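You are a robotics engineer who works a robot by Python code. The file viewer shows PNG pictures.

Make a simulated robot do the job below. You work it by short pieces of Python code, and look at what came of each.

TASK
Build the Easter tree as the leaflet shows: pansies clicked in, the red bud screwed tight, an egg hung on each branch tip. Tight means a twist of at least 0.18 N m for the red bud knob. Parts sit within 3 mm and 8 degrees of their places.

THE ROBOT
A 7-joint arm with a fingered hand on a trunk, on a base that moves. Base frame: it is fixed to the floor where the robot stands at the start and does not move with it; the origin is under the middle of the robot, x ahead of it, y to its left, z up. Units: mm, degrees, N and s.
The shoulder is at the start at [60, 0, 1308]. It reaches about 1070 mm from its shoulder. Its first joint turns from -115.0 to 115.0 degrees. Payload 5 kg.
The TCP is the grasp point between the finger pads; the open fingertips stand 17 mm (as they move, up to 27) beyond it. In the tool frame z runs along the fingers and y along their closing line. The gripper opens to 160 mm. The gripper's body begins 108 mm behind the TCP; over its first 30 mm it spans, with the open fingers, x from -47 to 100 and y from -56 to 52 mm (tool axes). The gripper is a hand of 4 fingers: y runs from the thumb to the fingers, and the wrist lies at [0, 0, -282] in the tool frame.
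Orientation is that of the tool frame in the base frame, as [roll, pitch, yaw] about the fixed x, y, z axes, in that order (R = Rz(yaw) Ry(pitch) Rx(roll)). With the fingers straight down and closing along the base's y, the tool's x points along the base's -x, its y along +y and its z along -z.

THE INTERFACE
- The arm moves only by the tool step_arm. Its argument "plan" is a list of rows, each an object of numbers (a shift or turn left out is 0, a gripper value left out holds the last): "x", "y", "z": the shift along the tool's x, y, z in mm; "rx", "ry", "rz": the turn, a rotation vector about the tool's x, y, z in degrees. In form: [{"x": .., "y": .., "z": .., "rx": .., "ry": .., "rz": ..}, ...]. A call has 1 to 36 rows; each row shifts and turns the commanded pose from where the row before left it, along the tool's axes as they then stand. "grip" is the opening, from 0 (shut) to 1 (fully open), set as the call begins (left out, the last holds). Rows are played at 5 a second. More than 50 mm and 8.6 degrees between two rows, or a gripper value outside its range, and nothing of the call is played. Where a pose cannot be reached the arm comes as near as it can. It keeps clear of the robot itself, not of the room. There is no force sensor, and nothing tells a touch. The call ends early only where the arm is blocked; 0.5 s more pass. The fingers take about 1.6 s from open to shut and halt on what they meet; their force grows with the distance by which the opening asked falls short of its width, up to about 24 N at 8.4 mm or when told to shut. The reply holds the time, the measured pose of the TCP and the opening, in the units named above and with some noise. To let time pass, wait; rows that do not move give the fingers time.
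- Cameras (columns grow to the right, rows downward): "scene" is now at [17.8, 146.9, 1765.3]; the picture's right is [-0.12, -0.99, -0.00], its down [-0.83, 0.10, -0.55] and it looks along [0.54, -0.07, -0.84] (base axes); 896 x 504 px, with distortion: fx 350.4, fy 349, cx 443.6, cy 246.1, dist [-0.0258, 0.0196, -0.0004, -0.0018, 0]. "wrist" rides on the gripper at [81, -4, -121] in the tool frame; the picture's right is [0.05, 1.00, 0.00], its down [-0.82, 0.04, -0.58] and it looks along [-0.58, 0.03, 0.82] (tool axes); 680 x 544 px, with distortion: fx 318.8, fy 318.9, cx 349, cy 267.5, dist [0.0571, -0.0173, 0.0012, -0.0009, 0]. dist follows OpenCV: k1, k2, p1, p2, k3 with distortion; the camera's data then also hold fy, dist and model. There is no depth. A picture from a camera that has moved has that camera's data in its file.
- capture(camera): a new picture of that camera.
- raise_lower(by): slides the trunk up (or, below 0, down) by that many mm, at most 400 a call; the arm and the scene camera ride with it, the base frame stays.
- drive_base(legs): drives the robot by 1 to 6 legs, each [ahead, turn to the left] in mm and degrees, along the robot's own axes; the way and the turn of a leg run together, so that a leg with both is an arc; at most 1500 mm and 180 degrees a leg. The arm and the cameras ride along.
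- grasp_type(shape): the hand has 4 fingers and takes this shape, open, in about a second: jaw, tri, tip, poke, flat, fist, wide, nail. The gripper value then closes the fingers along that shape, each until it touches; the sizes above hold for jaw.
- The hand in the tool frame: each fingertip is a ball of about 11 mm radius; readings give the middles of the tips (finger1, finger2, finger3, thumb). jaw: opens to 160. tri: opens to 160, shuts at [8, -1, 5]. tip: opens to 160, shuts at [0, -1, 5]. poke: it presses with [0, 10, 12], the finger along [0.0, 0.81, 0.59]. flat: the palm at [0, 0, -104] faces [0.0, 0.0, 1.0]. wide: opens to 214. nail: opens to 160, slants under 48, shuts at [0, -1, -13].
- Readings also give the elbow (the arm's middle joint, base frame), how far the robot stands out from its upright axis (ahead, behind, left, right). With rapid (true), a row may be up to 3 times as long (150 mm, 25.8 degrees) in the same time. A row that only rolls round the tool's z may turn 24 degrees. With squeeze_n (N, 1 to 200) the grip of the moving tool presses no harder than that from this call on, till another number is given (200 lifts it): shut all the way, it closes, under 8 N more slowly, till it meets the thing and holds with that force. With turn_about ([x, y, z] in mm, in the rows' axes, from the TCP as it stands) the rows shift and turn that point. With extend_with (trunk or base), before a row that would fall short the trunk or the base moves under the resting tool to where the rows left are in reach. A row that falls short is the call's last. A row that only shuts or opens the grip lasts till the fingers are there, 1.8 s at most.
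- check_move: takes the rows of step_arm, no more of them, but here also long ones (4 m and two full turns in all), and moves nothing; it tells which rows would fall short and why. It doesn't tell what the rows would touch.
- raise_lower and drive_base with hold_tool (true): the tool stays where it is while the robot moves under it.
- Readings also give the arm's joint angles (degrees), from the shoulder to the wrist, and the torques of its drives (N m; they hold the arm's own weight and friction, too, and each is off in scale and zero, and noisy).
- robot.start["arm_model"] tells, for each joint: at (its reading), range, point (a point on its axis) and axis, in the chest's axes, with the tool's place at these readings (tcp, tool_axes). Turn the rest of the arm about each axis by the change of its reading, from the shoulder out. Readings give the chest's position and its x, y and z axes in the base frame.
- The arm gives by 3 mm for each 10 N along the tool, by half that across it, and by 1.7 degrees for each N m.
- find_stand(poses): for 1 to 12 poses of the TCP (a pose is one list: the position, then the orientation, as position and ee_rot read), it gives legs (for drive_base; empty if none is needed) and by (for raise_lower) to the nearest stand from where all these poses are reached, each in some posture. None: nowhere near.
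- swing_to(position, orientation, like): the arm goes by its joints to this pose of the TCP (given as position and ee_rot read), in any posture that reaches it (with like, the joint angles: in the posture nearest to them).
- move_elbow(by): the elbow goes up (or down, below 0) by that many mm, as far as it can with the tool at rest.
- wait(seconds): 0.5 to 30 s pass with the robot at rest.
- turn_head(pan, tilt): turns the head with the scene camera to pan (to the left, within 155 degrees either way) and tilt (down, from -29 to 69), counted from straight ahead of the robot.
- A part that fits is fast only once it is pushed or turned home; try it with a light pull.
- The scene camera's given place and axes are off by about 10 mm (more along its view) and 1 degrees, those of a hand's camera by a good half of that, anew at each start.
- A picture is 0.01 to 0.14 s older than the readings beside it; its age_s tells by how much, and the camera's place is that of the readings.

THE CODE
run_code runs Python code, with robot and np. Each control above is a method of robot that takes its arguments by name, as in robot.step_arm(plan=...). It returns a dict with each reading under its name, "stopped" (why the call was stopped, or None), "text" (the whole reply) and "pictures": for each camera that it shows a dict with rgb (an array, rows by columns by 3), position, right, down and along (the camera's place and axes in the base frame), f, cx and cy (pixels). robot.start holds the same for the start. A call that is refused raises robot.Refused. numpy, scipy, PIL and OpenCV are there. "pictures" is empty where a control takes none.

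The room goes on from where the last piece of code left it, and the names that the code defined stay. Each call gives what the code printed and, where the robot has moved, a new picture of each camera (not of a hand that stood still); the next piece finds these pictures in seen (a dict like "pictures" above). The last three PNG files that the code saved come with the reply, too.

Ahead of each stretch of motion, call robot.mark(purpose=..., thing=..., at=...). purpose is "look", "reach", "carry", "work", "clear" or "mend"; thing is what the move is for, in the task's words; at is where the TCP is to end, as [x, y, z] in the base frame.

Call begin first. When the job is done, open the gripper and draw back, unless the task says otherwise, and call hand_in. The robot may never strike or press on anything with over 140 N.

Request:
begin()

```text
The code runs in /workdir/runs/start0.
time: 0.0
position: [74.4, -470.8, 1102.6]
ee_rot: [-179.9, 0.1, 180.0]
opening: 160.0
shape: jaw
fingertips: [[29.7, 90.0, 7.4], [0.3, 89.9, 7.0], [-30.1, 89.9, 6.7], [0.0, -92.5, 3.8]]
joint angles: [57.3, 26.3, -36.4, 116.5, 8.8, 51.3, 149.3]
joint torques: [0.81, -16.91, -4.55, -5.79, 0.02, 0.06, 0.01]
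elbow: [148.4, -178.8, 1641.6]
trunk travel left (down, up): [-917.0, 73.0]
robot x, y, heading: [-0.1, 0.4, 0.3]
stands out: [302.0, 302.0, 345.0, 579.0]
chest position: [-1.0, -0.3, 1307.3]
chest axes: [[1.0, 0.0, 0.0], [0.0, 1.0, 0.0001], [0.0, -0.0001, 1.0]]
head pan, tilt: [-6.9, 56.9]
at 0 s; pictures: scene, wrist
```

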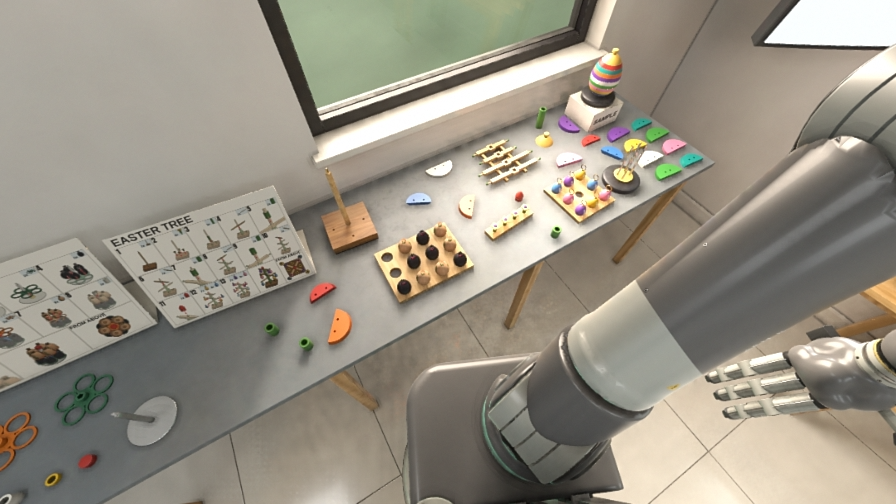

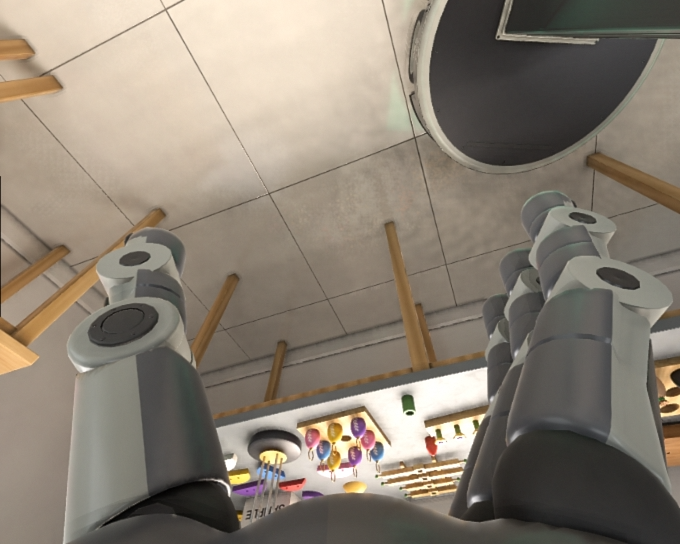

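```python
from PIL import Image
import cv2, json
print(robot.start.keys())
print({k:v for k,v in robot.start.items() if k not in ('pictures','text')})
p=robot.start['pictures']['scene']
print({k:v for k,v in p.items() if k!='rgb'})
im=Image.fromarray(p['rgb'])
im.crop((90,170,330,340)).resize((1440,1020),Image.LANCZOS).save('a.png')
im.crop((430,40,730,260)).resize((1500,1100),Image.LANCZOS).save('b.png')
```

```text
dict_keys(['stopped', 'text', 'time', 'position', 'ee_rot', 'opening', 'shape', 'fingertips', 'joint angles', 'joint torques', 'elbow', 'trunk travel left (down, up)', 'robot x, y, heading', 'stands out', 'chest position', 'chest axes', 'head pan, tilt', 'pictures', 'arm_model'])
{'stopped': None, 'time': 0.0, 'position': [74.4, -470.8, 1102.6], 'ee_rot': [-179.9, 0.1, 180.0], 'opening': 160.0, 'shape': 'jaw', 'fingertips': [[29.7, 90.0, 7.4], [0.3, 89.9, 7.0], [-30.1, 89.9, 6.7], [0.0, -92.5, 3.8]], 'joint angles': [57.3, 26.3, -36.4, 116.5, 8.8, 51.3, 149.3], 'joint torques': [0.81, -16.91, -4.55, -5.79, 0.02, 0.06, 0.01], 'elbow': [148.4, -178.8, 1641.6], 'trunk travel left (down, up)': [-917.0, 73.0], 'robot x, y, heading': [-0.1, 0.4, 0.3], 'stands out': [302.0, 302.0, 345.0, 579.0], 'chest position': [-1.0, -0.3, 1307.3], 'chest axes': [[1.0, 0.0, 0.0], [0.0, 1.0, 0.0001], [0.0, -0.0001, 1.0]], 'head pan, tilt': [-6.9, 56.9], 'arm_model': {'at': [57.32, 26.3, -36.39, 116.53, 8.75, 51.25, 149.34], 'range': [[-112.0, 112.0], [-18.0, 155.0], [-147.0, 147.0], [2.0, 147.0], [-164.0, 164.0], [-164.0, 164.0], [-172.0, 172.0]], 'point': [[60.0, 0.1, -99.9], [60.0, 0.1, 0.1], [87.7, -43.1, 104.1], [148.2, -180.8, 332.8], [128.9, -293.8, 267.7], [74.1, -471.2, 75.4], [74.1, -471.2, 5.4]], 'axis': [[0.0, -0.0001, -1.0], [0.8417, 0.5399, 0.0], [0.2392, -0.3728, 0.8966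], [0.9648, -0.0131, -0.2628], [-0.205, -0.6636, -0.7195], [0.7449, -0.4417, -0.5001], [0.0001, -0.0001, -1.0]], 'slides': [False, False, False, False, False, False, False], 'tcp': [74.2, -471.3, -206.3], 'tool_axes': [[-1.0, 0.0, -0.0001], [0.0, 1.0, -0.0001], [0.0001, -0.0001, -1.0]]}}
{'position': array([  17.8,  146.9, 1765.3]), 'right': array([-1.202e-01, -9.927e-01, -1.000e-04]), 'down': array([-0.8313,  0.1007, -0.5467]), 'along': array([ 0.5427, -0.0656, -0.8373]), 'f': 350.4, 'cx': 443.6, 'cy': 246.1, 'fy': 349.0, 'dist': array([-0.0258,  0.0196, -0.0004, -0.0018,  0.    ]), 'model': 'radial', 'age_s': 0.02}
at 0 s; pictures: a.png, b.png
```

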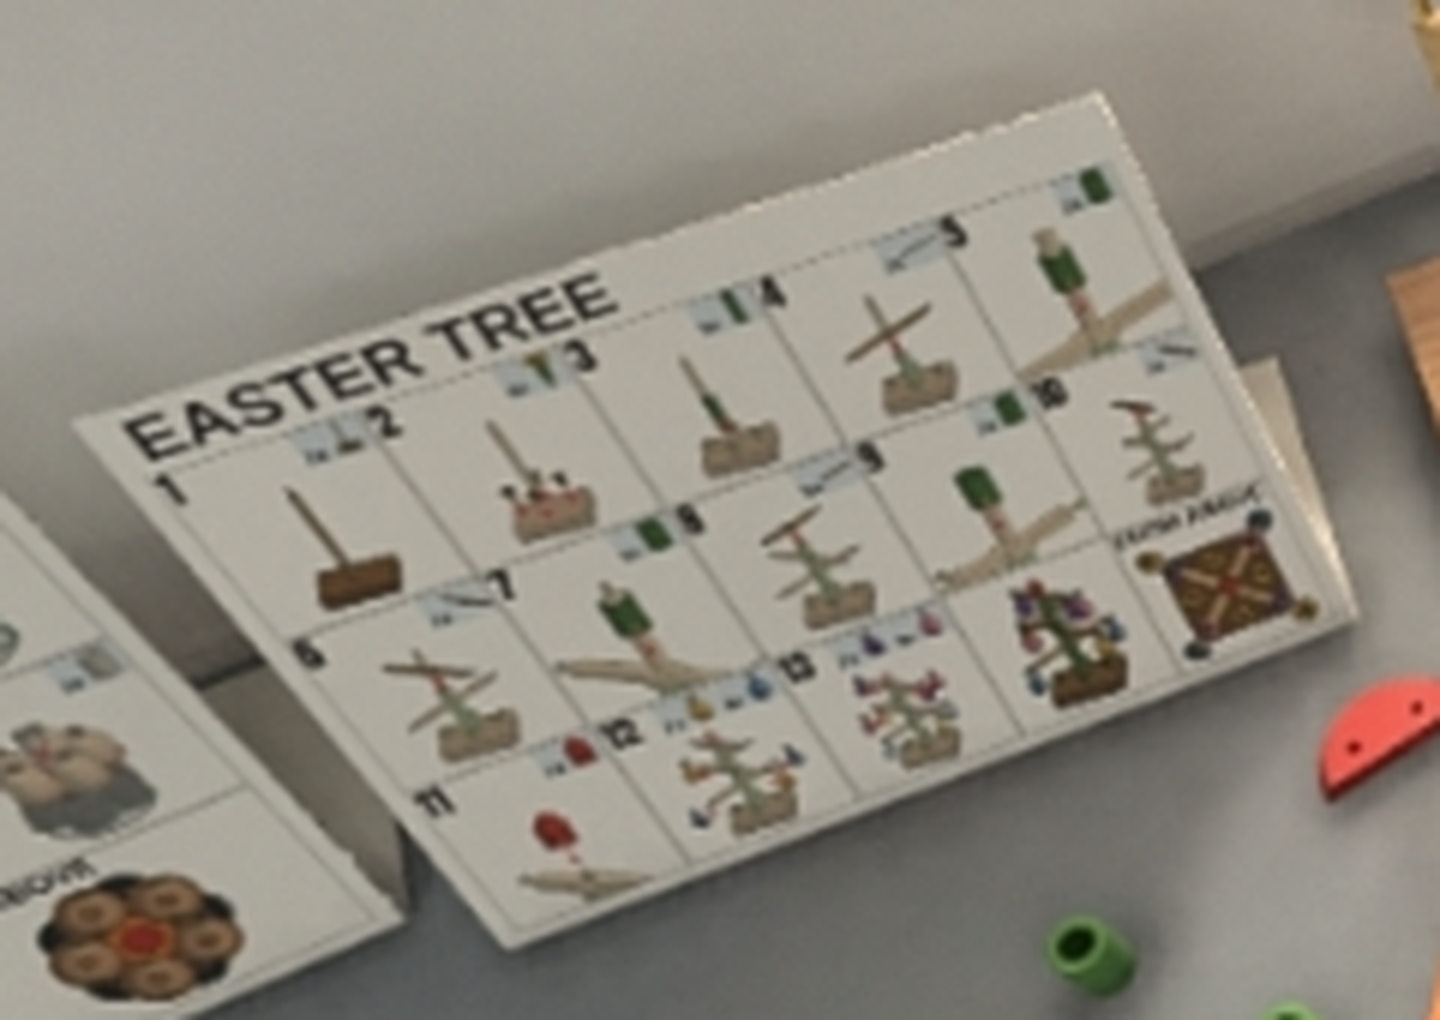

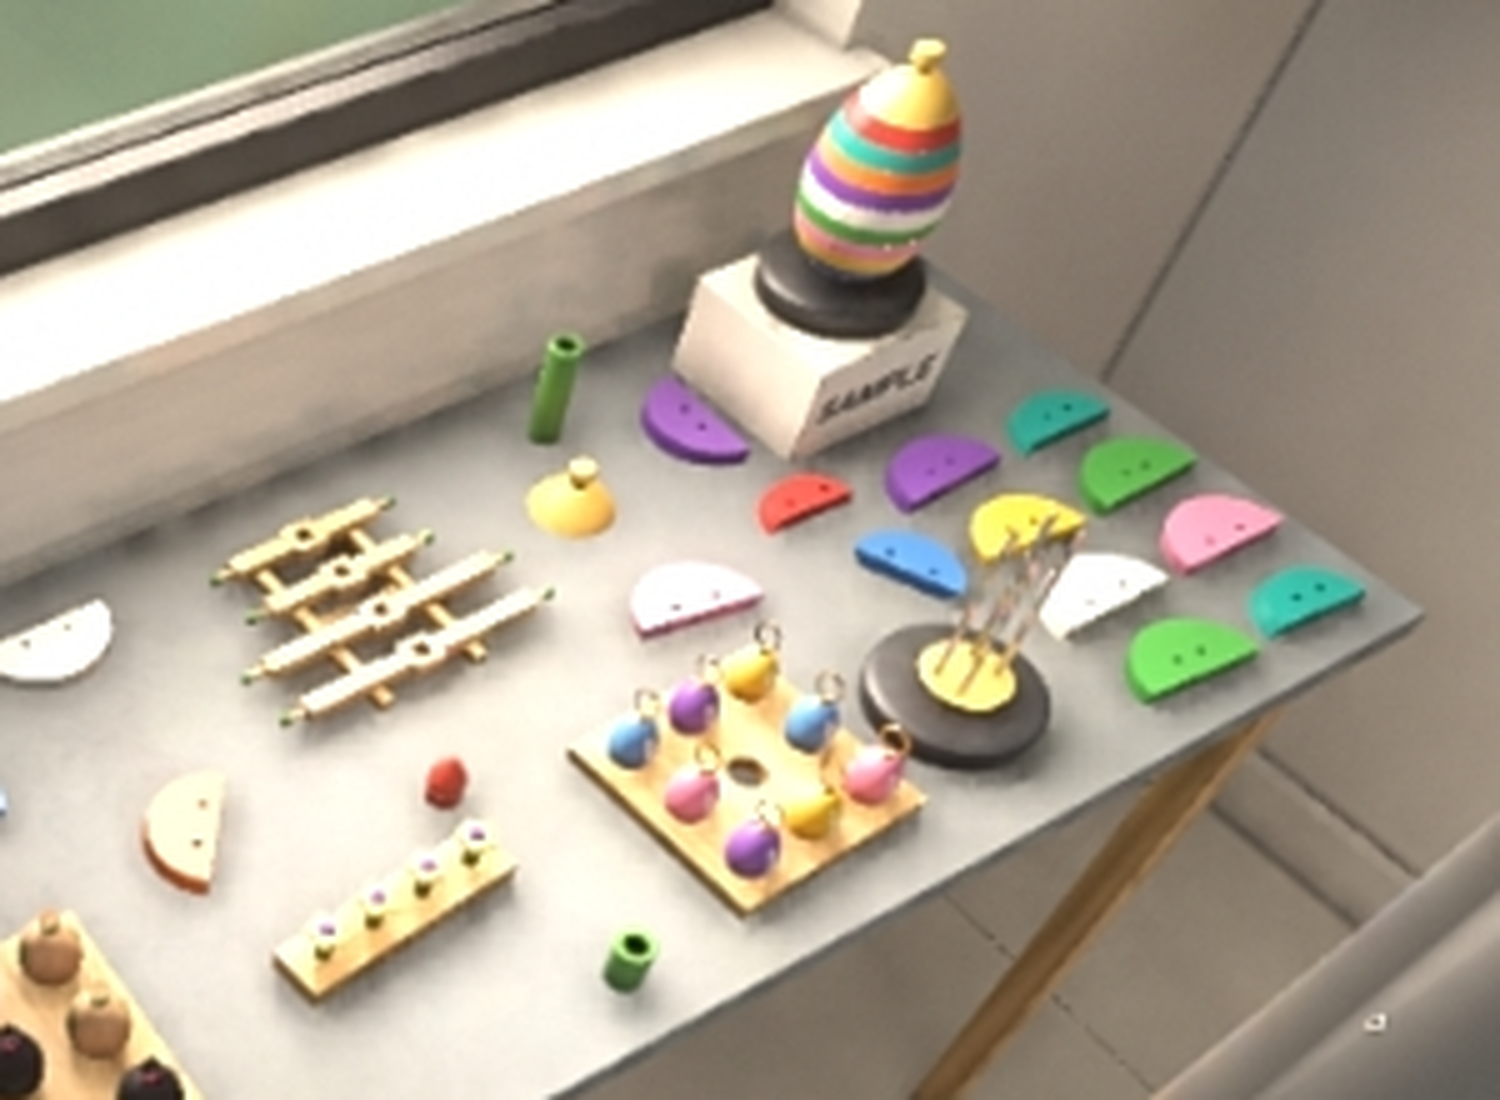

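```python
from scipy.spatial.transform import Rotation as Rot
from scipy.optimize import least_squares
import pickle, os, time
np.set_printoptions(precision=1,suppress=True,linewidth=160)
def Kof(p): return np.array([[p['f'],0,p['cx']],[0,p.get('fy',p['f']),p['cy']],[0,0,1.]])
def Rof(p):
    R=np.stack([p['right'],p['down'],p['along']],1)
    U,S,Vt=np.linalg.svd(R); return U@Vt
def ray(p,u,v):
    x=cv2.undistortPointsIter(np.array([[[u,v]]],float),Kof(p),np.array(p['dist'],float),None,None,(cv2.TERM_CRITERIA_COUNT,50,1e-9))[0,0]
    d=Rof(p)@np.array([x[0],x[1],1.]); return np.array(p['position'],float),d/np.linalg.norm(d)
def onz(p,u,v,z):
    o,d=ray(p,u,v); return o+d*(z-o[2])/d[2]
def proj(p,P):
    P=np.atleast_2d(np.array(P,float)); c=(P-p['position'])@Rof(p)
    uv,_=cv2.projectPoints(c,np.zeros(3),np.zeros(3),Kof(p),np.array(p['dist'],float)); return uv[:,0,:].squeeze()
def tri(*obs):
    A=np.zeros((3,3));b=np.zeros(3);rs=[]
    for p,u,v in obs:
        o,d=ray(p,u,v);M=np.eye(3)-np.outer(d,d);A+=M;b+=M@o;rs.append((o,M))
    P=np.linalg.solve(A,b); return P,[round(float(np.linalg.norm(M@(P-o))),1) for o,M in rs]
from PIL import ImageDraw
def crop(p,box,s,name,grid=0,marks=None,gamma=1.0):
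    rgb=p['rgb'] if isinstance(p,dict) else p
    if gamma!=1: rgb=(255*(np.clip(rgb,0,255)/255.)**gamma)
    im=Image.fromarray(np.clip(rgb,0,255).astype(np.uint8)).crop(box); im=im.resize((int(im.width*s),int(im.height*s)),Image.BICUBIC)
    d=ImageDraw.Draw(im)
    if grid:
        for x in range((box[0]//grid+1)*grid,box[2],grid):
            X=(x-box[0]+.5)*s; d.line([(X,0),(X,10)],fill=(255,255,0)); d.text((X+2,10),str(x),fill=(255,255,0))
            for y in range((box[1]//grid+1)*grid,box[3],grid):
                Y=(y-box[1]+.5)*s; d.line([(X-2,Y),(X+2,Y)],fill=(0,255,255)); d.line([(X,Y-2),(X,Y+2)],fill=(0,255,255))
        for y in range((box[1]//grid+1)*grid,box[3],grid):
            Y=(y-box[1]+.5)*s; d.line([(0,Y),(10,Y)],fill=(255,255,0)); d.text((12,Y-5),str(y),fill=(255,255,0))
    if marks is not None:
        for (u,v) in np.atleast_2d(marks):
            X=(u-box[0]+.5)*s;Y=(v-box[1]+.5)*s; d.ellipse([X-2,Y-2,X+2,Y+2],outline=(255,0,255))
    if name: im.save(name)
    return im
S0=robot.start['pictures']['scene'];W0=robot.start['pictures']['wrist']
print({k:v for k,v in W0.items() if k!='rgb'})
crop(W0,(200,360,520,530),5,'a.png',20)
crop(S0,(300,140,620,320),5,'b.png',20)
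```

```text
{'position': array([  -4.8, -476.1, 1222.4]), 'right': array([-0.,  1.,  0.]), 'down': array([0.8, 0. , 0.6]), 'along': array([ 0.6,  0. , -0.8]), 'f': 318.8, 'cx': 349.0, 'cy': 267.5, 'fy': 318.9, 'dist': array([ 0.1, -0. ,  0. , -0. ,  0. ]), 'model': 'radial', 'age_s': 0.025}
at 0 s; pictures: a.png, b.png
```

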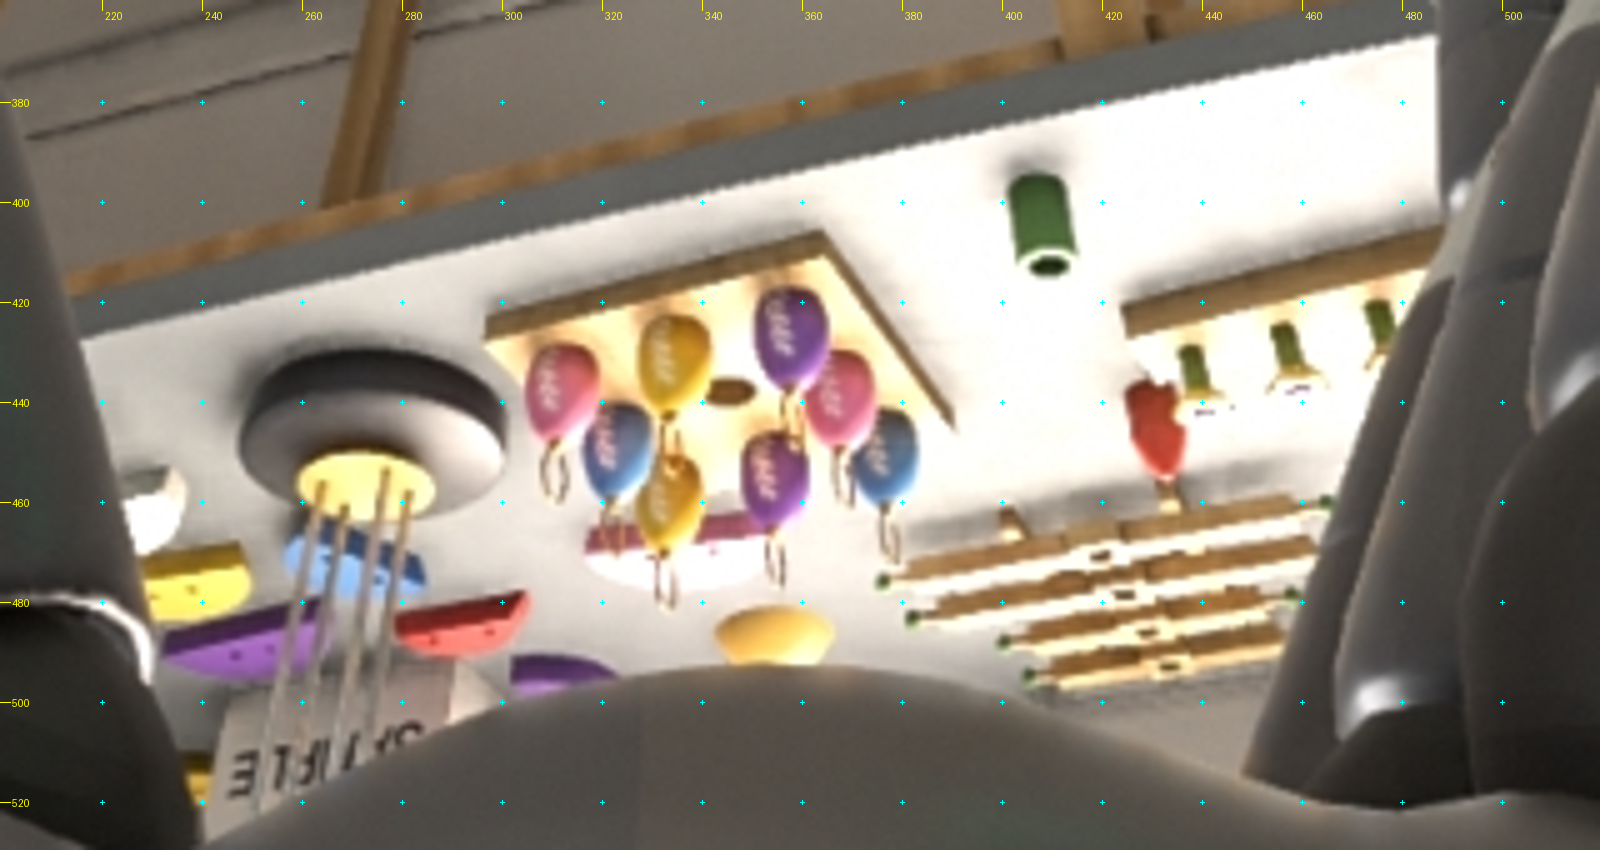

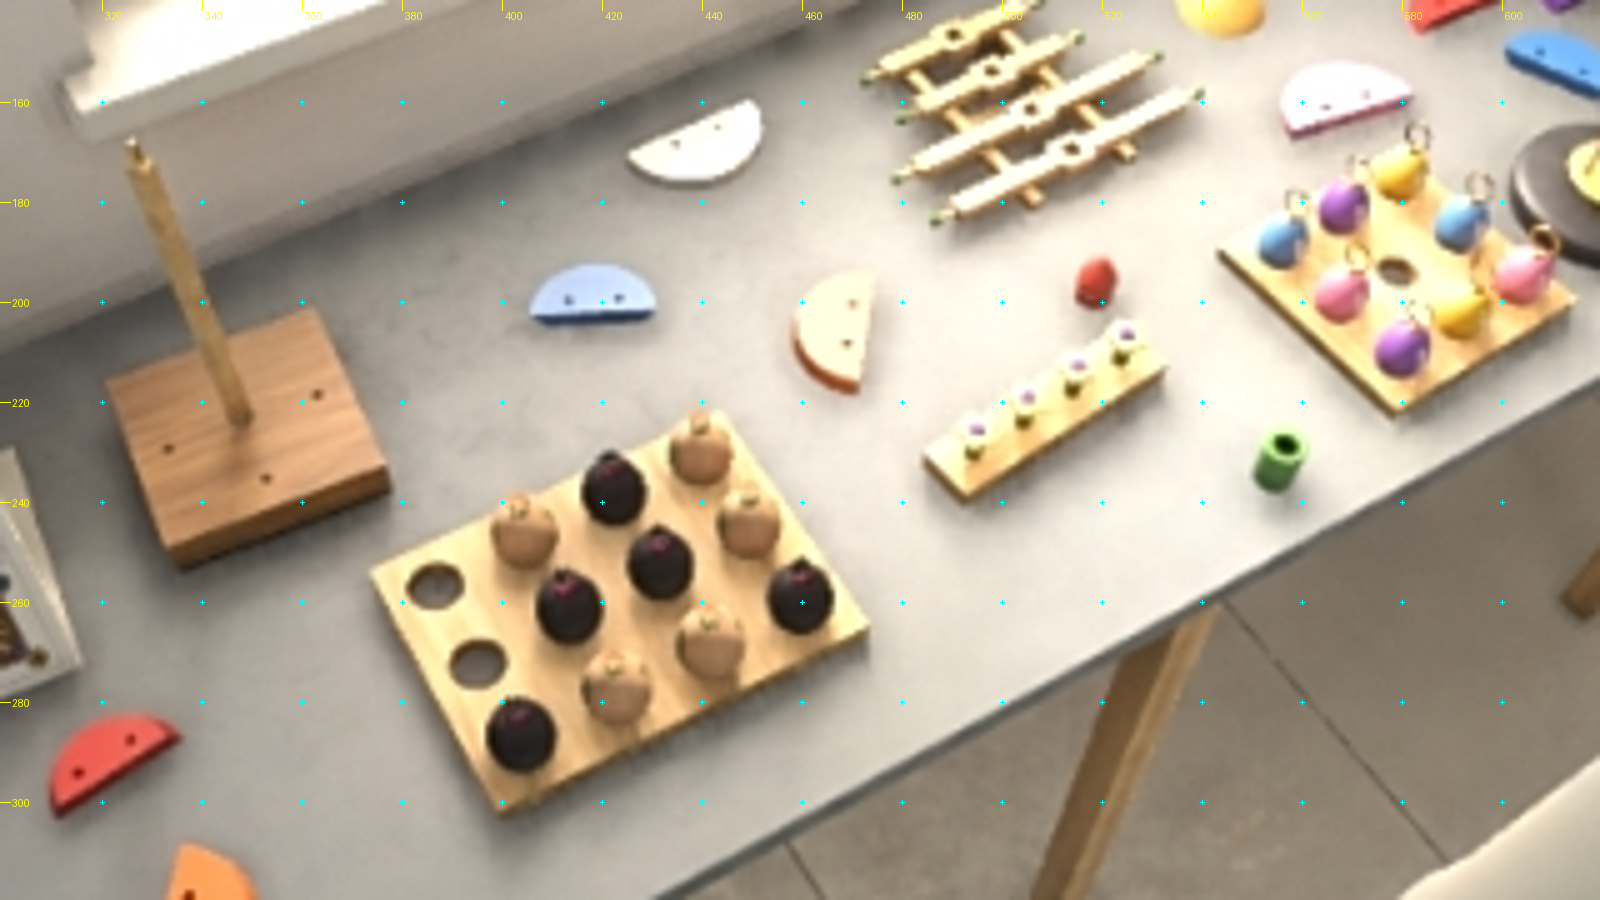

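```python
print(tri((S0,556.5,228.2),(W0,409,412.4)))
print(tri((S0,578.7,193.5),(W0,345.5,437.8)))
print(tri((S0,513.5,169.2),(W0,419.5,470.5)))
print(tri((S0,539.3,158),(W0,376,475.5)))
print(tri((S0,578.5,223),(W0,364,405.5)))
print(tri((S0,519,196),(W0,431,444)))
```

```text
(array([ 654.1, -310. ,  826.3]), [2.3, 2.3])
(array([ 806.6, -444. ,  808.3]), [0.0, 0.0])
(array([ 951. , -234.4,  814.2]), [1.0, 1.0])
(array([1001.8, -349.5,  810. ]), [0.7, 0.7])
(array([ 685.5, -406.2,  796. ]), [0.6, 0.6])
(array([ 822.4, -225.7,  807.8]), [1.4, 1.4])
at 0 s; pictures: none, as the robot has not moved
```

```python
zt=792
for n,(u,v,z) in dict(edge1=(330,378,zt),edge2=(540,261,zt),edge3=(714,162,zt),edge0=(100,499,zt),back=(300,209,zt),back2=(470,141,zt),
 baseFL=(336.3,253.5,zt),baseFR=(377.5,237.5,zt),pole=(347.6,223.5,zt+35),slA=(272,331,zt+5),slB=(306,346,zt+5),slC=(554.5,234,zt+5),slLong=(539,126,zt),
 panL=(494.5,230,zt+12),panR=(524,211,zt+12),leafBL=(175,328,zt),leafBR=(316,273,zt),eggtray=(578.7,193.5,zt+10),sill=(315,161,950)).items():
    print(n,onz(S0,u,v,z))
def ortho(p,z,x0,x1,y0,y1,s=1.0,name=None):
    xs=np.arange(x1,x0,-1/s);ys=np.arange(y1,y0,-1/s)
    Y,X=np.meshgrid(ys,xs);P=np.stack([X.ravel(),Y.ravel(),np.full(X.size,z)],1)
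    c=(P-p['position'])@Rof(p); x=c[:,0]/c[:,2];y=c[:,1]/c[:,2];k1,k2,p1,p2,k3=p['dist'];r2=x*x+y*y
    g=1+k1*r2+k2*r2*r2;xd=x*g+2*p1*x*y+p2*(r2+2*x*x);yd=y*g+p1*(r2+2*y*y)+2*p2*x*y
    u=(p['f']*xd+p['cx']).reshape(X.shape).astype(np.float32);v=(p['fy']*yd+p['cy']).reshape(X.shape).astype(np.float32)
    o=cv2.remap(np.clip(p['rgb'],0,255).astype(np.uint8),u,v,cv2.INTER_CUBIC)
    im=Image.fromarray(o);d=ImageDraw.Draw(im)
    st=100 if (x1-x0)>400 else (20 if (x1-x0)>100 else 10)
    for x in range(int(np.ceil(x0/st)*st),int(x1),st):
        d.text((2,(x1-x)*s-5),str(x),fill=(255,255,0))
        for y in range(int(np.ceil(y0/st)*st),int(y1),st):
            X,Y=(y1-y)*s,(x1-x)*s; d.line([(X-2,Y),(X+2,Y)],fill=(0,255,255)); d.line([(X,Y-2),(X,Y+2)],fill=(0,255,255))
    for y in range(int(np.ceil(y0/st)*st),int(y1),st): d.text(((y1-y)*s-8,2),str(y),fill=(255,255,0))
    if name: im.save(name)
    return im
ortho(S0,zt,-100,1400,-1000,1100,0.8,'a.png')
```

```text
edge1 [265.8 422.1 792. ]
edge2 [ 553.7 -232.3  792. ]
edge3 [  917.5 -1049.8   792. ]
edge0 [ 65.9 914.6 792. ]
back [868.1 560.6 792. ]
back2 [1153.5 -100.9  792. ]
baseFL [662.  422.9 792. ]
baseFR [709.9 287.7 792. ]
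pole [754.4 380.9 827. ]
slA [415.3 592.5 797. ]
slB [359.7 491.8 797. ]
slC [ 648.9 -308.2  797. ]
slLong [1214.6 -412.2  792. ]
panL [ 685.  -107.2  804. ]
panR [ 753.7 -226.9  804. ]
leafBL [459.7 874.6 792. ]
leafBR [595.8 483.5 792. ]
eggtray [ 811.8 -447.9  802. ]
sill [933.2 465.3 950. ]
at 0 s; pictures: a.png
```

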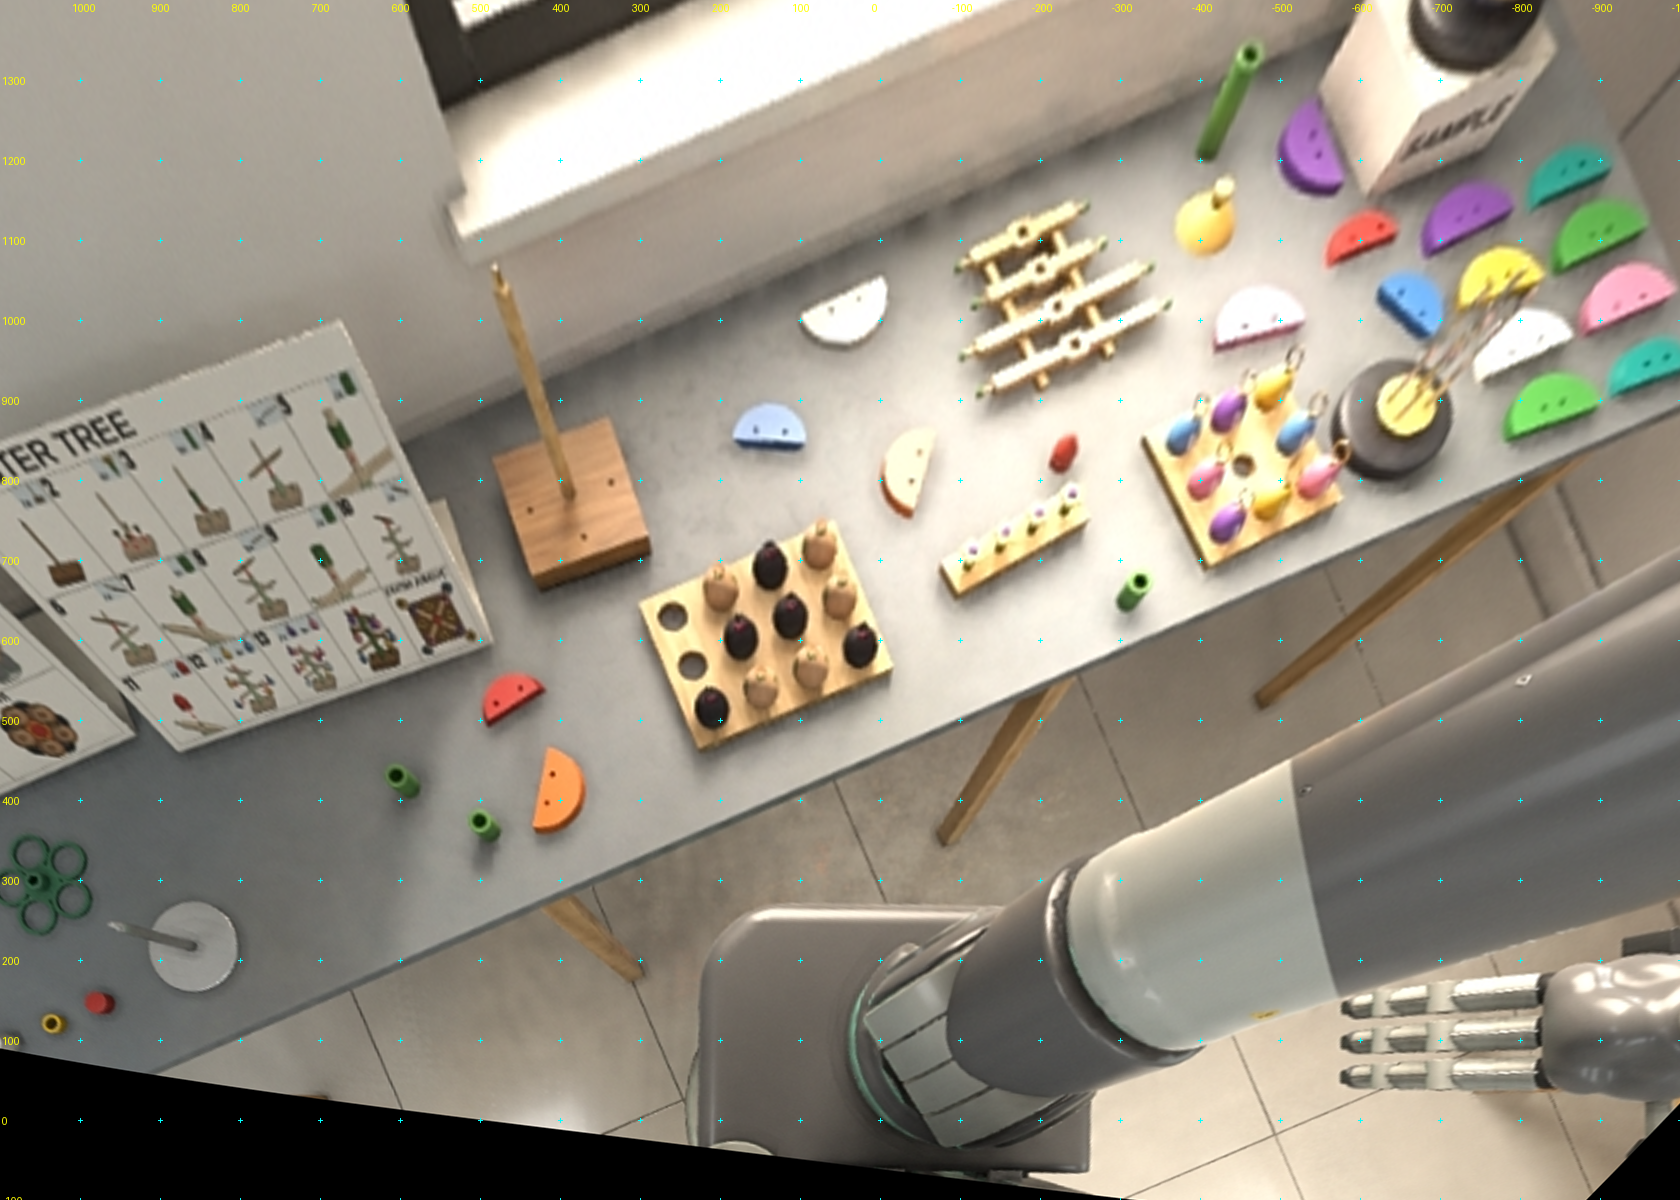

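```python
def cap(cam,n=4):
    ps=[robot.capture(camera=cam) for i in range(n)]
    pics=[r['pictures'][cam] for r in ps]
    p=dict(pics[-1]); p['rgb']=np.mean([q['rgb'].astype(np.float32) for q in pics],0)
    for k in ('position','right','down','along'): p[k]=np.mean([q[k] for q in pics],0)
    p['tcp']=np.mean([r['position'] for r in ps],0) if 'position' in ps[0] else None
    p['R']=Rot.from_euler('xyz',[r['ee_rot'] for r in ps],degrees=True).mean().as_matrix() if 'ee_rot' in ps[0] else None
    p['rs']=[{k:v for k,v in r.items() if k not in('pictures',)} for r in ps]
    p['raw']=[{k:v for k,v in q.items() if k!='rgb'} for q in pics]
    return p
S1=cap('scene',8)
print(S1['rs'][0]['text'])
for q in S1['raw'][:4]: print(q['position'],q['along']*1000)
for r in S1['rs']: print(r.get('position'),r.get('ee_rot'),r.get('robot x, y, heading'),r.get('time'))
th=np.radians(23.8);U=np.array([np.cos(th),np.sin(th),0]);Wv=np.array([-np.sin(th),np.cos(th),0])
def uw(P): return np.array([P[:3]@U,P[:3]@Wv,P[2]])
def xy(u,w,z=0): return u*U+w*Wv+np.array([0,0,z])
for n,(u,v) in dict(l1=(375,408),l2=(510,327),l3=(617,260)).items(): print(n,uw(onz(S1,u,v,0)))
src=np.float32([[102.5,239.5],[273.5,185],[316,273],[174.5,328]])
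H=cv2.getPerspectiveTransform(src,np.float32([[0,0],[1500,0],[1500,1050],[0,1050]]))
Image.fromarray(np.clip(cv2.warpPerspective(S1['rgb'],H,(1500,1050),flags=cv2.INTER_LANCZOS4)*1.3,0,255).astype(np.uint8)).save('a.png')
crop(S1,(310,155,390,260),12,'b.png',10)
```

```text
taken
[  17.8  146.9 1765.3] [ 542.7  -65.6 -837.3]
[  17.8  146.9 1765.3] [ 542.7  -65.6 -837.3]
[  17.8  146.9 1765.3] [ 542.7  -65.6 -837.3]
[  17.8  146.9 1765.3] [ 542.7  -65.6 -837.3]
None None None None
None None None None
None None None None
None None None None
None None None None
None None None None
None None None None
None None None None
l1 [454.7 271.3   0. ]
l2 [ 451.8 -500.9    0. ]
l3 [  458.5 -1291.7    -0. ]
at 0 s; pictures: a.png, b.png
```

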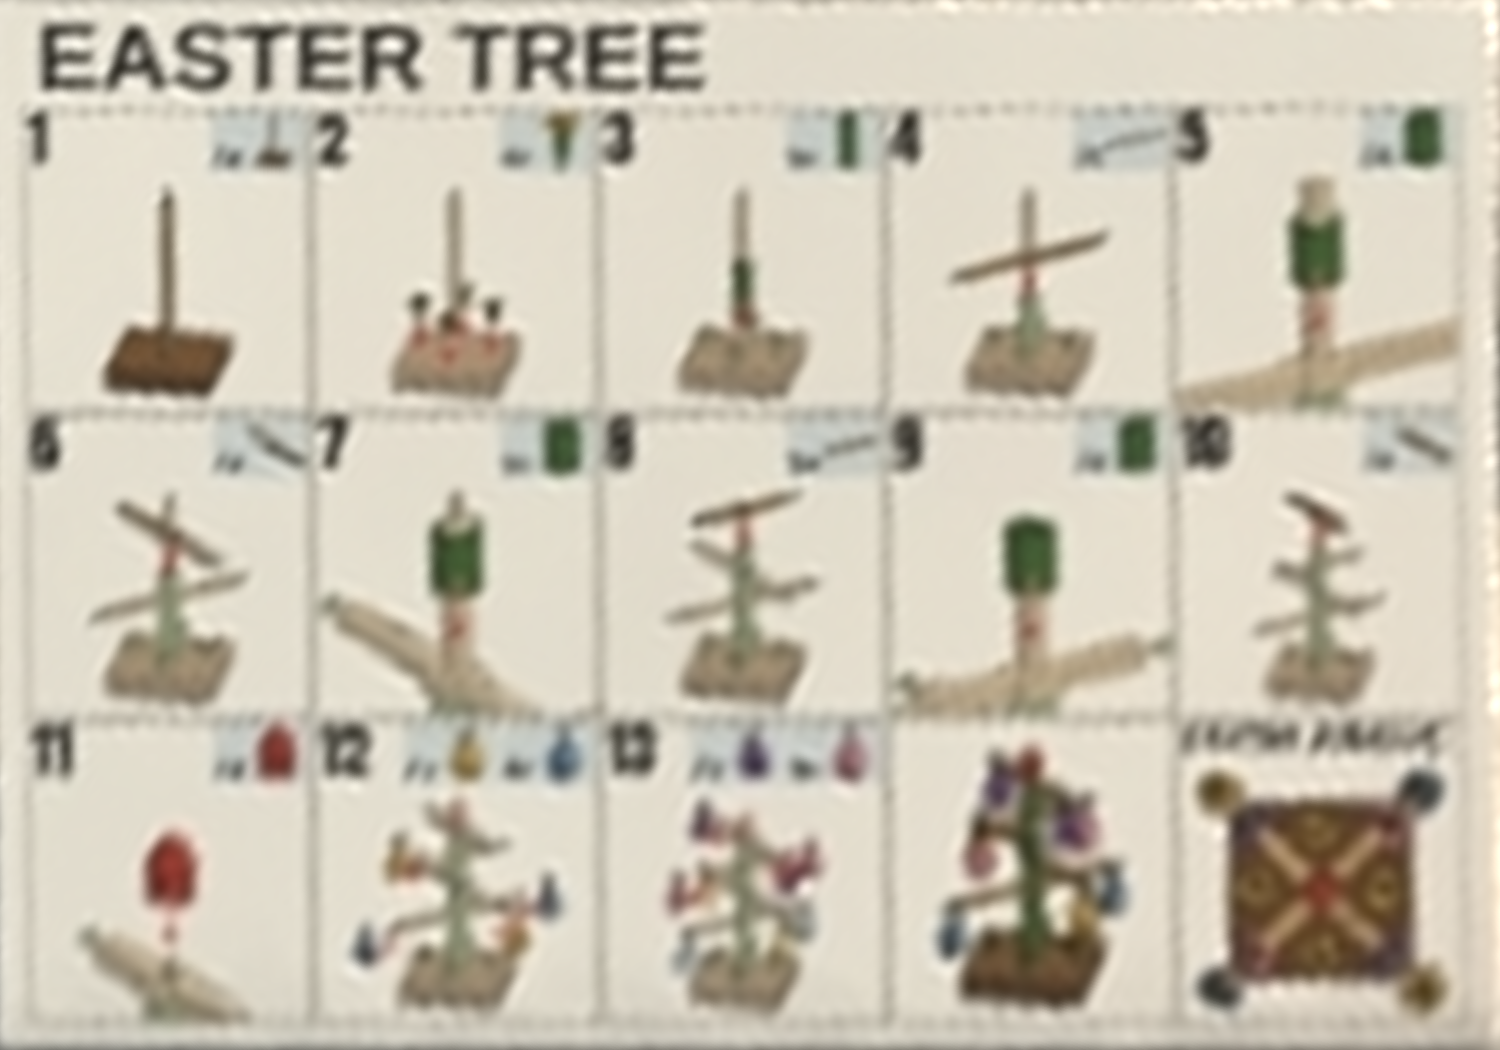

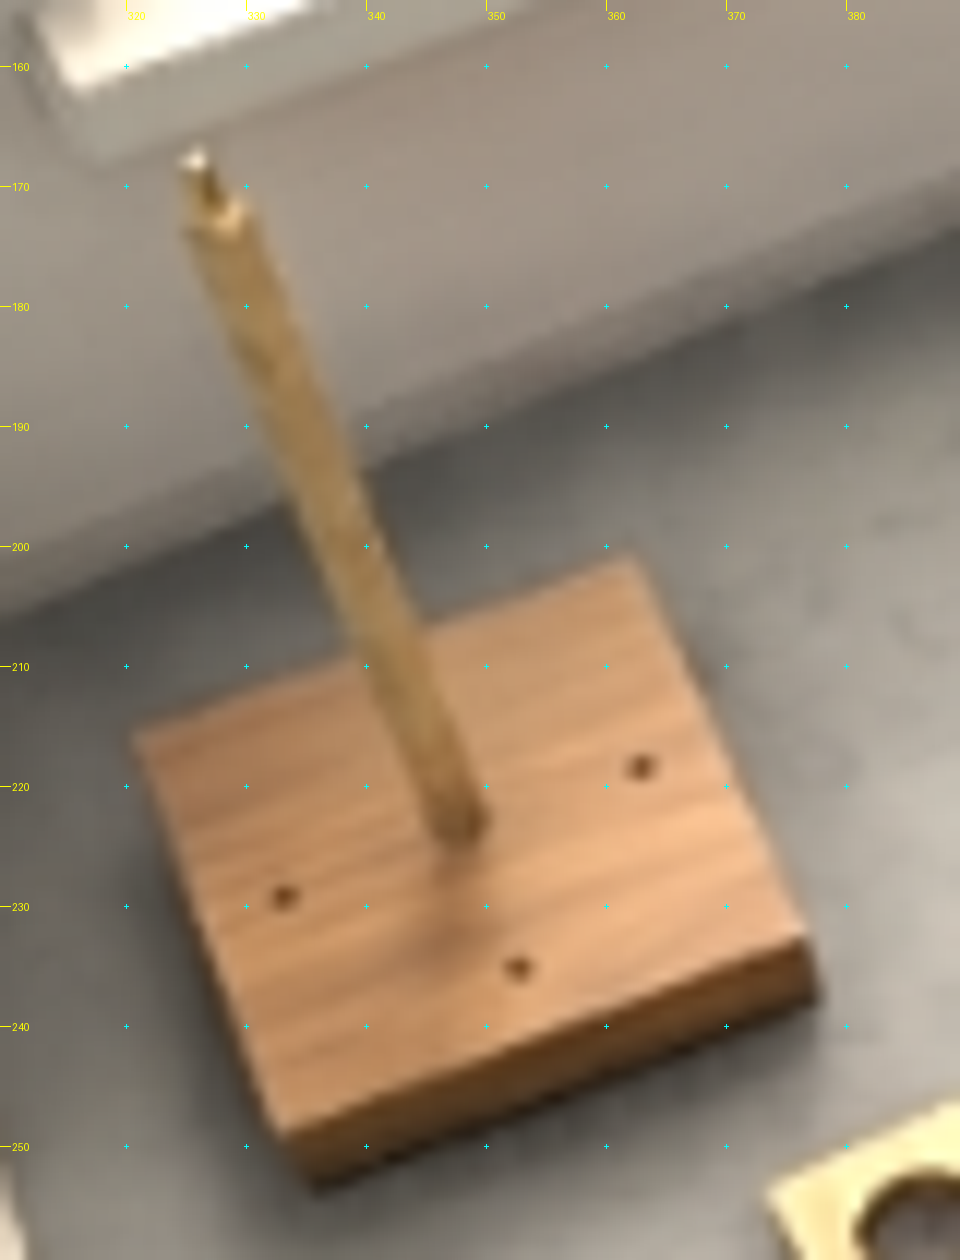

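```python
o,d=ray(S1,470,362); t=(302-o[0])/d[0]; print(o+d*t)
for z in (200,250,300,350):
    print(z,onz(S1,470,362,z),onz(S1,406,430,z),onz(S1,404,480,z),onz(S1,622,488,z))
# pole height
P0=onz(S1,347.6,223.3,827); o,d=ray(S1,325.8,167.7); t=((P0-o)[:2]@d[:2])/(d[:2]@d[:2]); print(P0,o+d*t)
for uv in [(333.2,229.2),(352.7,235.2),(362.9,218.4),(320.5,215.8),(362,200.8),(376.5,232.5),(333,249)]: print(uw(onz(S1,*uv,827)))
for uv in [(300,209),(380,174),(470,141)]: print(uw(onz(S1,*uv,zt)))
AM=robot.start['arm_model']
q0=np.array(AM['at']);PT=np.array(AM['point']);AX=np.array(AM['axis']);AX/=np.linalg.norm(AX,axis=1)[:,None];RG=np.array(AM['range'])
T0p=np.array(AM['tcp']);T0R=np.array(AM['tool_axes']).T
def fk(q,full=False):
    R=np.eye(3);t=np.zeros(3);pts=[]
    for i in range(7):
        pts.append(R@PT[i]+t)
        Ri=Rot.from_rotvec(AX[i]*np.radians(q[i]-q0[i])).as_matrix()
        t=R@(PT[i]-Ri@PT[i])+t; R=R@Ri
    return (R@T0p+t,R@T0R,np.array(pts)) if full else (R@T0p+t,R@T0R)
print(fk([0,90,0,2,0,0,0],True))
crop(S1,(380,330,660,504),5,'a.png',20,gamma=0.8)
crop(S1,(690,310,896,450),7,'b.png',20,gamma=0.8)
```

```text
[302.   28.  636.2]
200 [411.8 -17.9 200. ] [177.4 278.  200. ] [ 10.8 295.7 200. ] [-113.  -503.7  200. ]
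250 [399.2 -12.6 250. ] [172.3 273.8 250. ] [ 11.  290.9 250. ] [-108.8 -482.9  250. ]
300 [386.6  -7.3 300. ] [167.2 269.6 300. ] [ 11.2 286.1 300. ] [-104.6 -462.1  300. ]
350 [374.   -2.1 350. ] [162.1 265.4 350. ] [ 11.5 281.4 350. ] [-100.4 -441.3  350. ]
[755.2 380.9 827. ] [ 754.8  382.2 1081.9]
[846.2  94.  827. ]
[790.6  48.  827. ]
[837.7  -8.6 827. ]
[921.7 110.8 827. ]
[911.3 -37.2 827. ]
[760.8 -23.5 827. ]
[772.5 122.9 827. ]
[1020.5  162.7  792. ]
[1031.9 -156.8  792. ]
[1014.7 -557.8  792. ]
(array([1122.6,    0. ,  -23.5]), array([[ 0.,  0.,  1.],
       [ 1.,  0., -0.],
       [-0.,  1., -0.]]), array([[ 60. ,   0.1, -99.9],
       [ 60. ,   0.1,   0.1],
       [176. ,   0.1,   0.2],
       [446.8,   0.2, -39.4],
       [573.9,   0.1,  -4.3],
       [841.1,   0.1, -13.6],
       [911. ,   0.1, -16.1]]))
at 0 s; pictures: a.png, b.png
```

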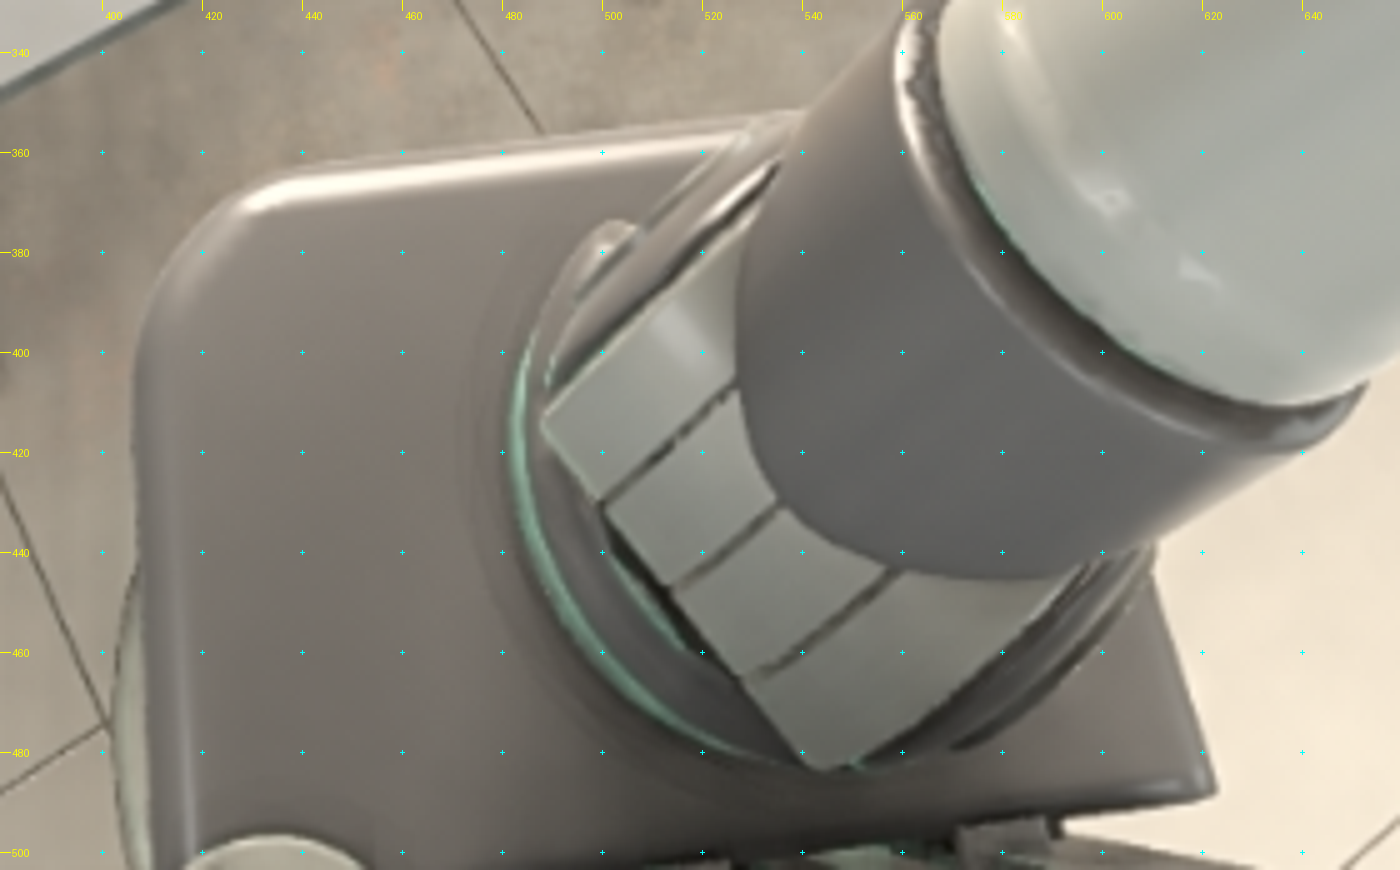

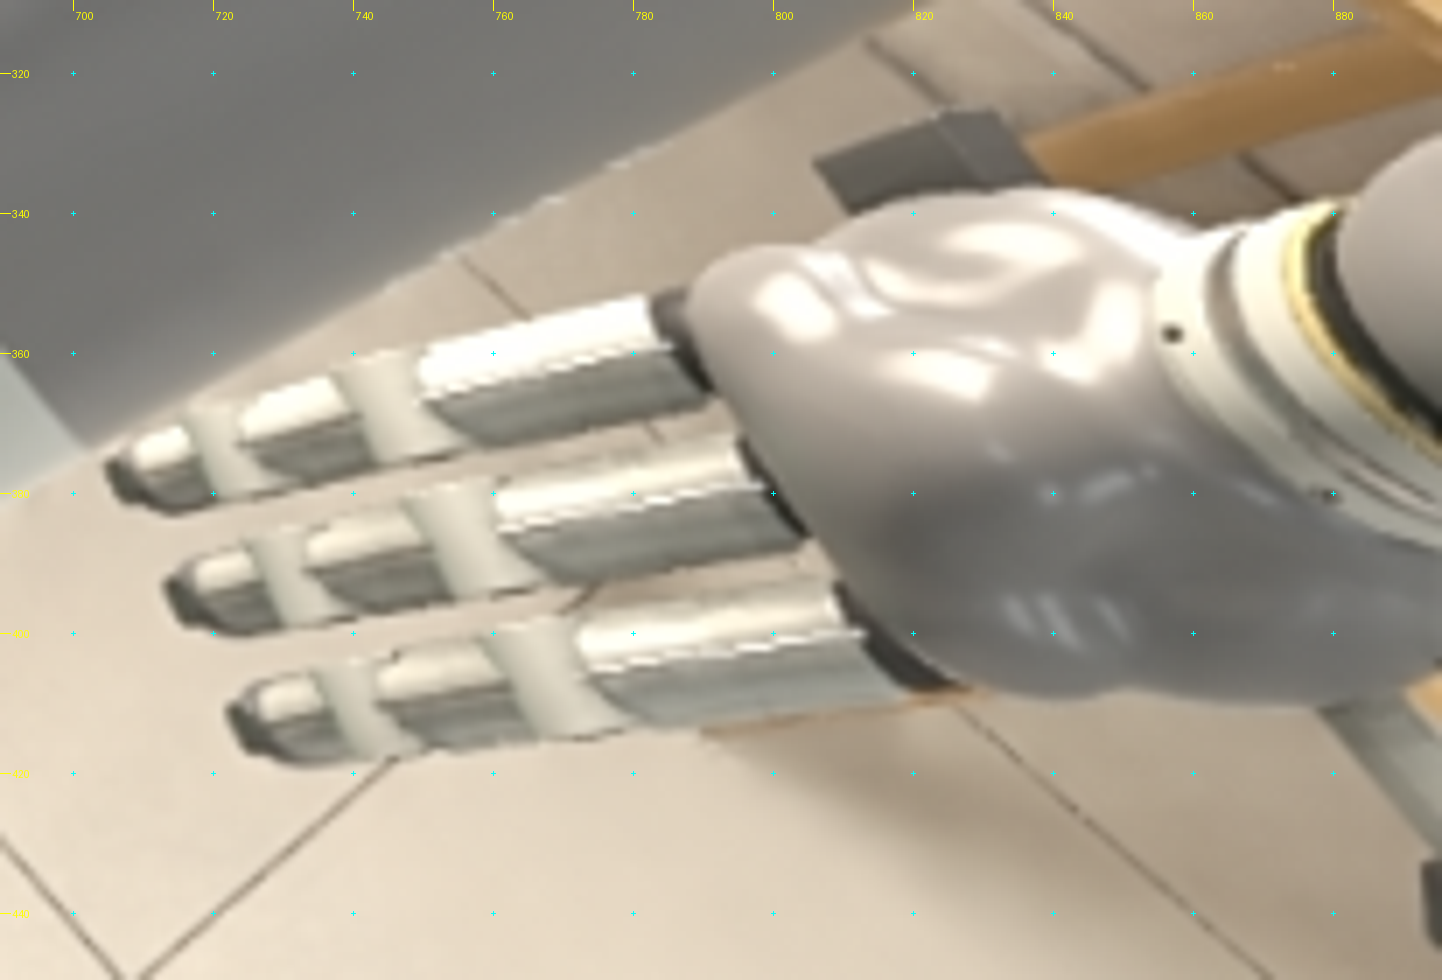

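```python
def arcs(legs,h=0.3):
    p=np.zeros(2);h=np.radians(h)
    for a,t in legs:
        t=np.radians(t);c=a*np.sinc(t/2/np.pi);p=p+c*np.array([np.cos(h+t/2),np.sin(h+t/2)]);h+=t
    return p,np.degrees(h)
tg=xy(245,-165)[:2]
s=least_squares(lambda v:arcs([[60,v[0]],[v[1],23.5-v[0]]])[0]-tg,[-20,250]).x
legs=[[60,float(s[0])],[float(s[1]),float(23.5-s[0])]];print(legs,arcs(legs))
robot.mark(purpose='reach',thing='pansies',at=[float(v) for v in xy(320,-636,1103)])
r=robot.drive_base(legs=legs);print(r['text'])
```

```text
[[60, -39.771333281279496], [250.08244639942222, 63.271333281279496]] (array([290.8, -52.1]), np.float64(23.800000000000008))
time: 5.2
position: [551.5, -451.6, 1101.0]
ee_rot: [-180.0, 0.0, -155.9]
opening: 160.0
shape: jaw
fingertips: [[29.7, 90.0, 7.4], [0.3, 89.9, 7.0], [-30.1, 89.9, 6.7], [0.0, -92.5, 3.8]]
joint angles: [57.2, 26.3, -36.5, 116.5, 8.8, 51.3, 149.3]
joint torques: [0.52, -16.42, -4.45, -5.35, -0.05, -0.08, 0.1]
elbow: [501.4, -155.3, 1638.7]
trunk travel left (down, up): [-917.0, 73.0]
robot x, y, heading: [288.4, -49.8, 24.3]
stands out: [302.0, 302.0, 345.0, 579.0]
chest position: [290.9, -51.5, 1307.3]
chest axes: [[0.913, 0.4079, -0.0003], [-0.4079, 0.913, 0.0001], [0.0003, 0.0, 1.0]]
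head pan, tilt: [-6.9, 56.9]
at 5 s; pictures: scene, wrist
```

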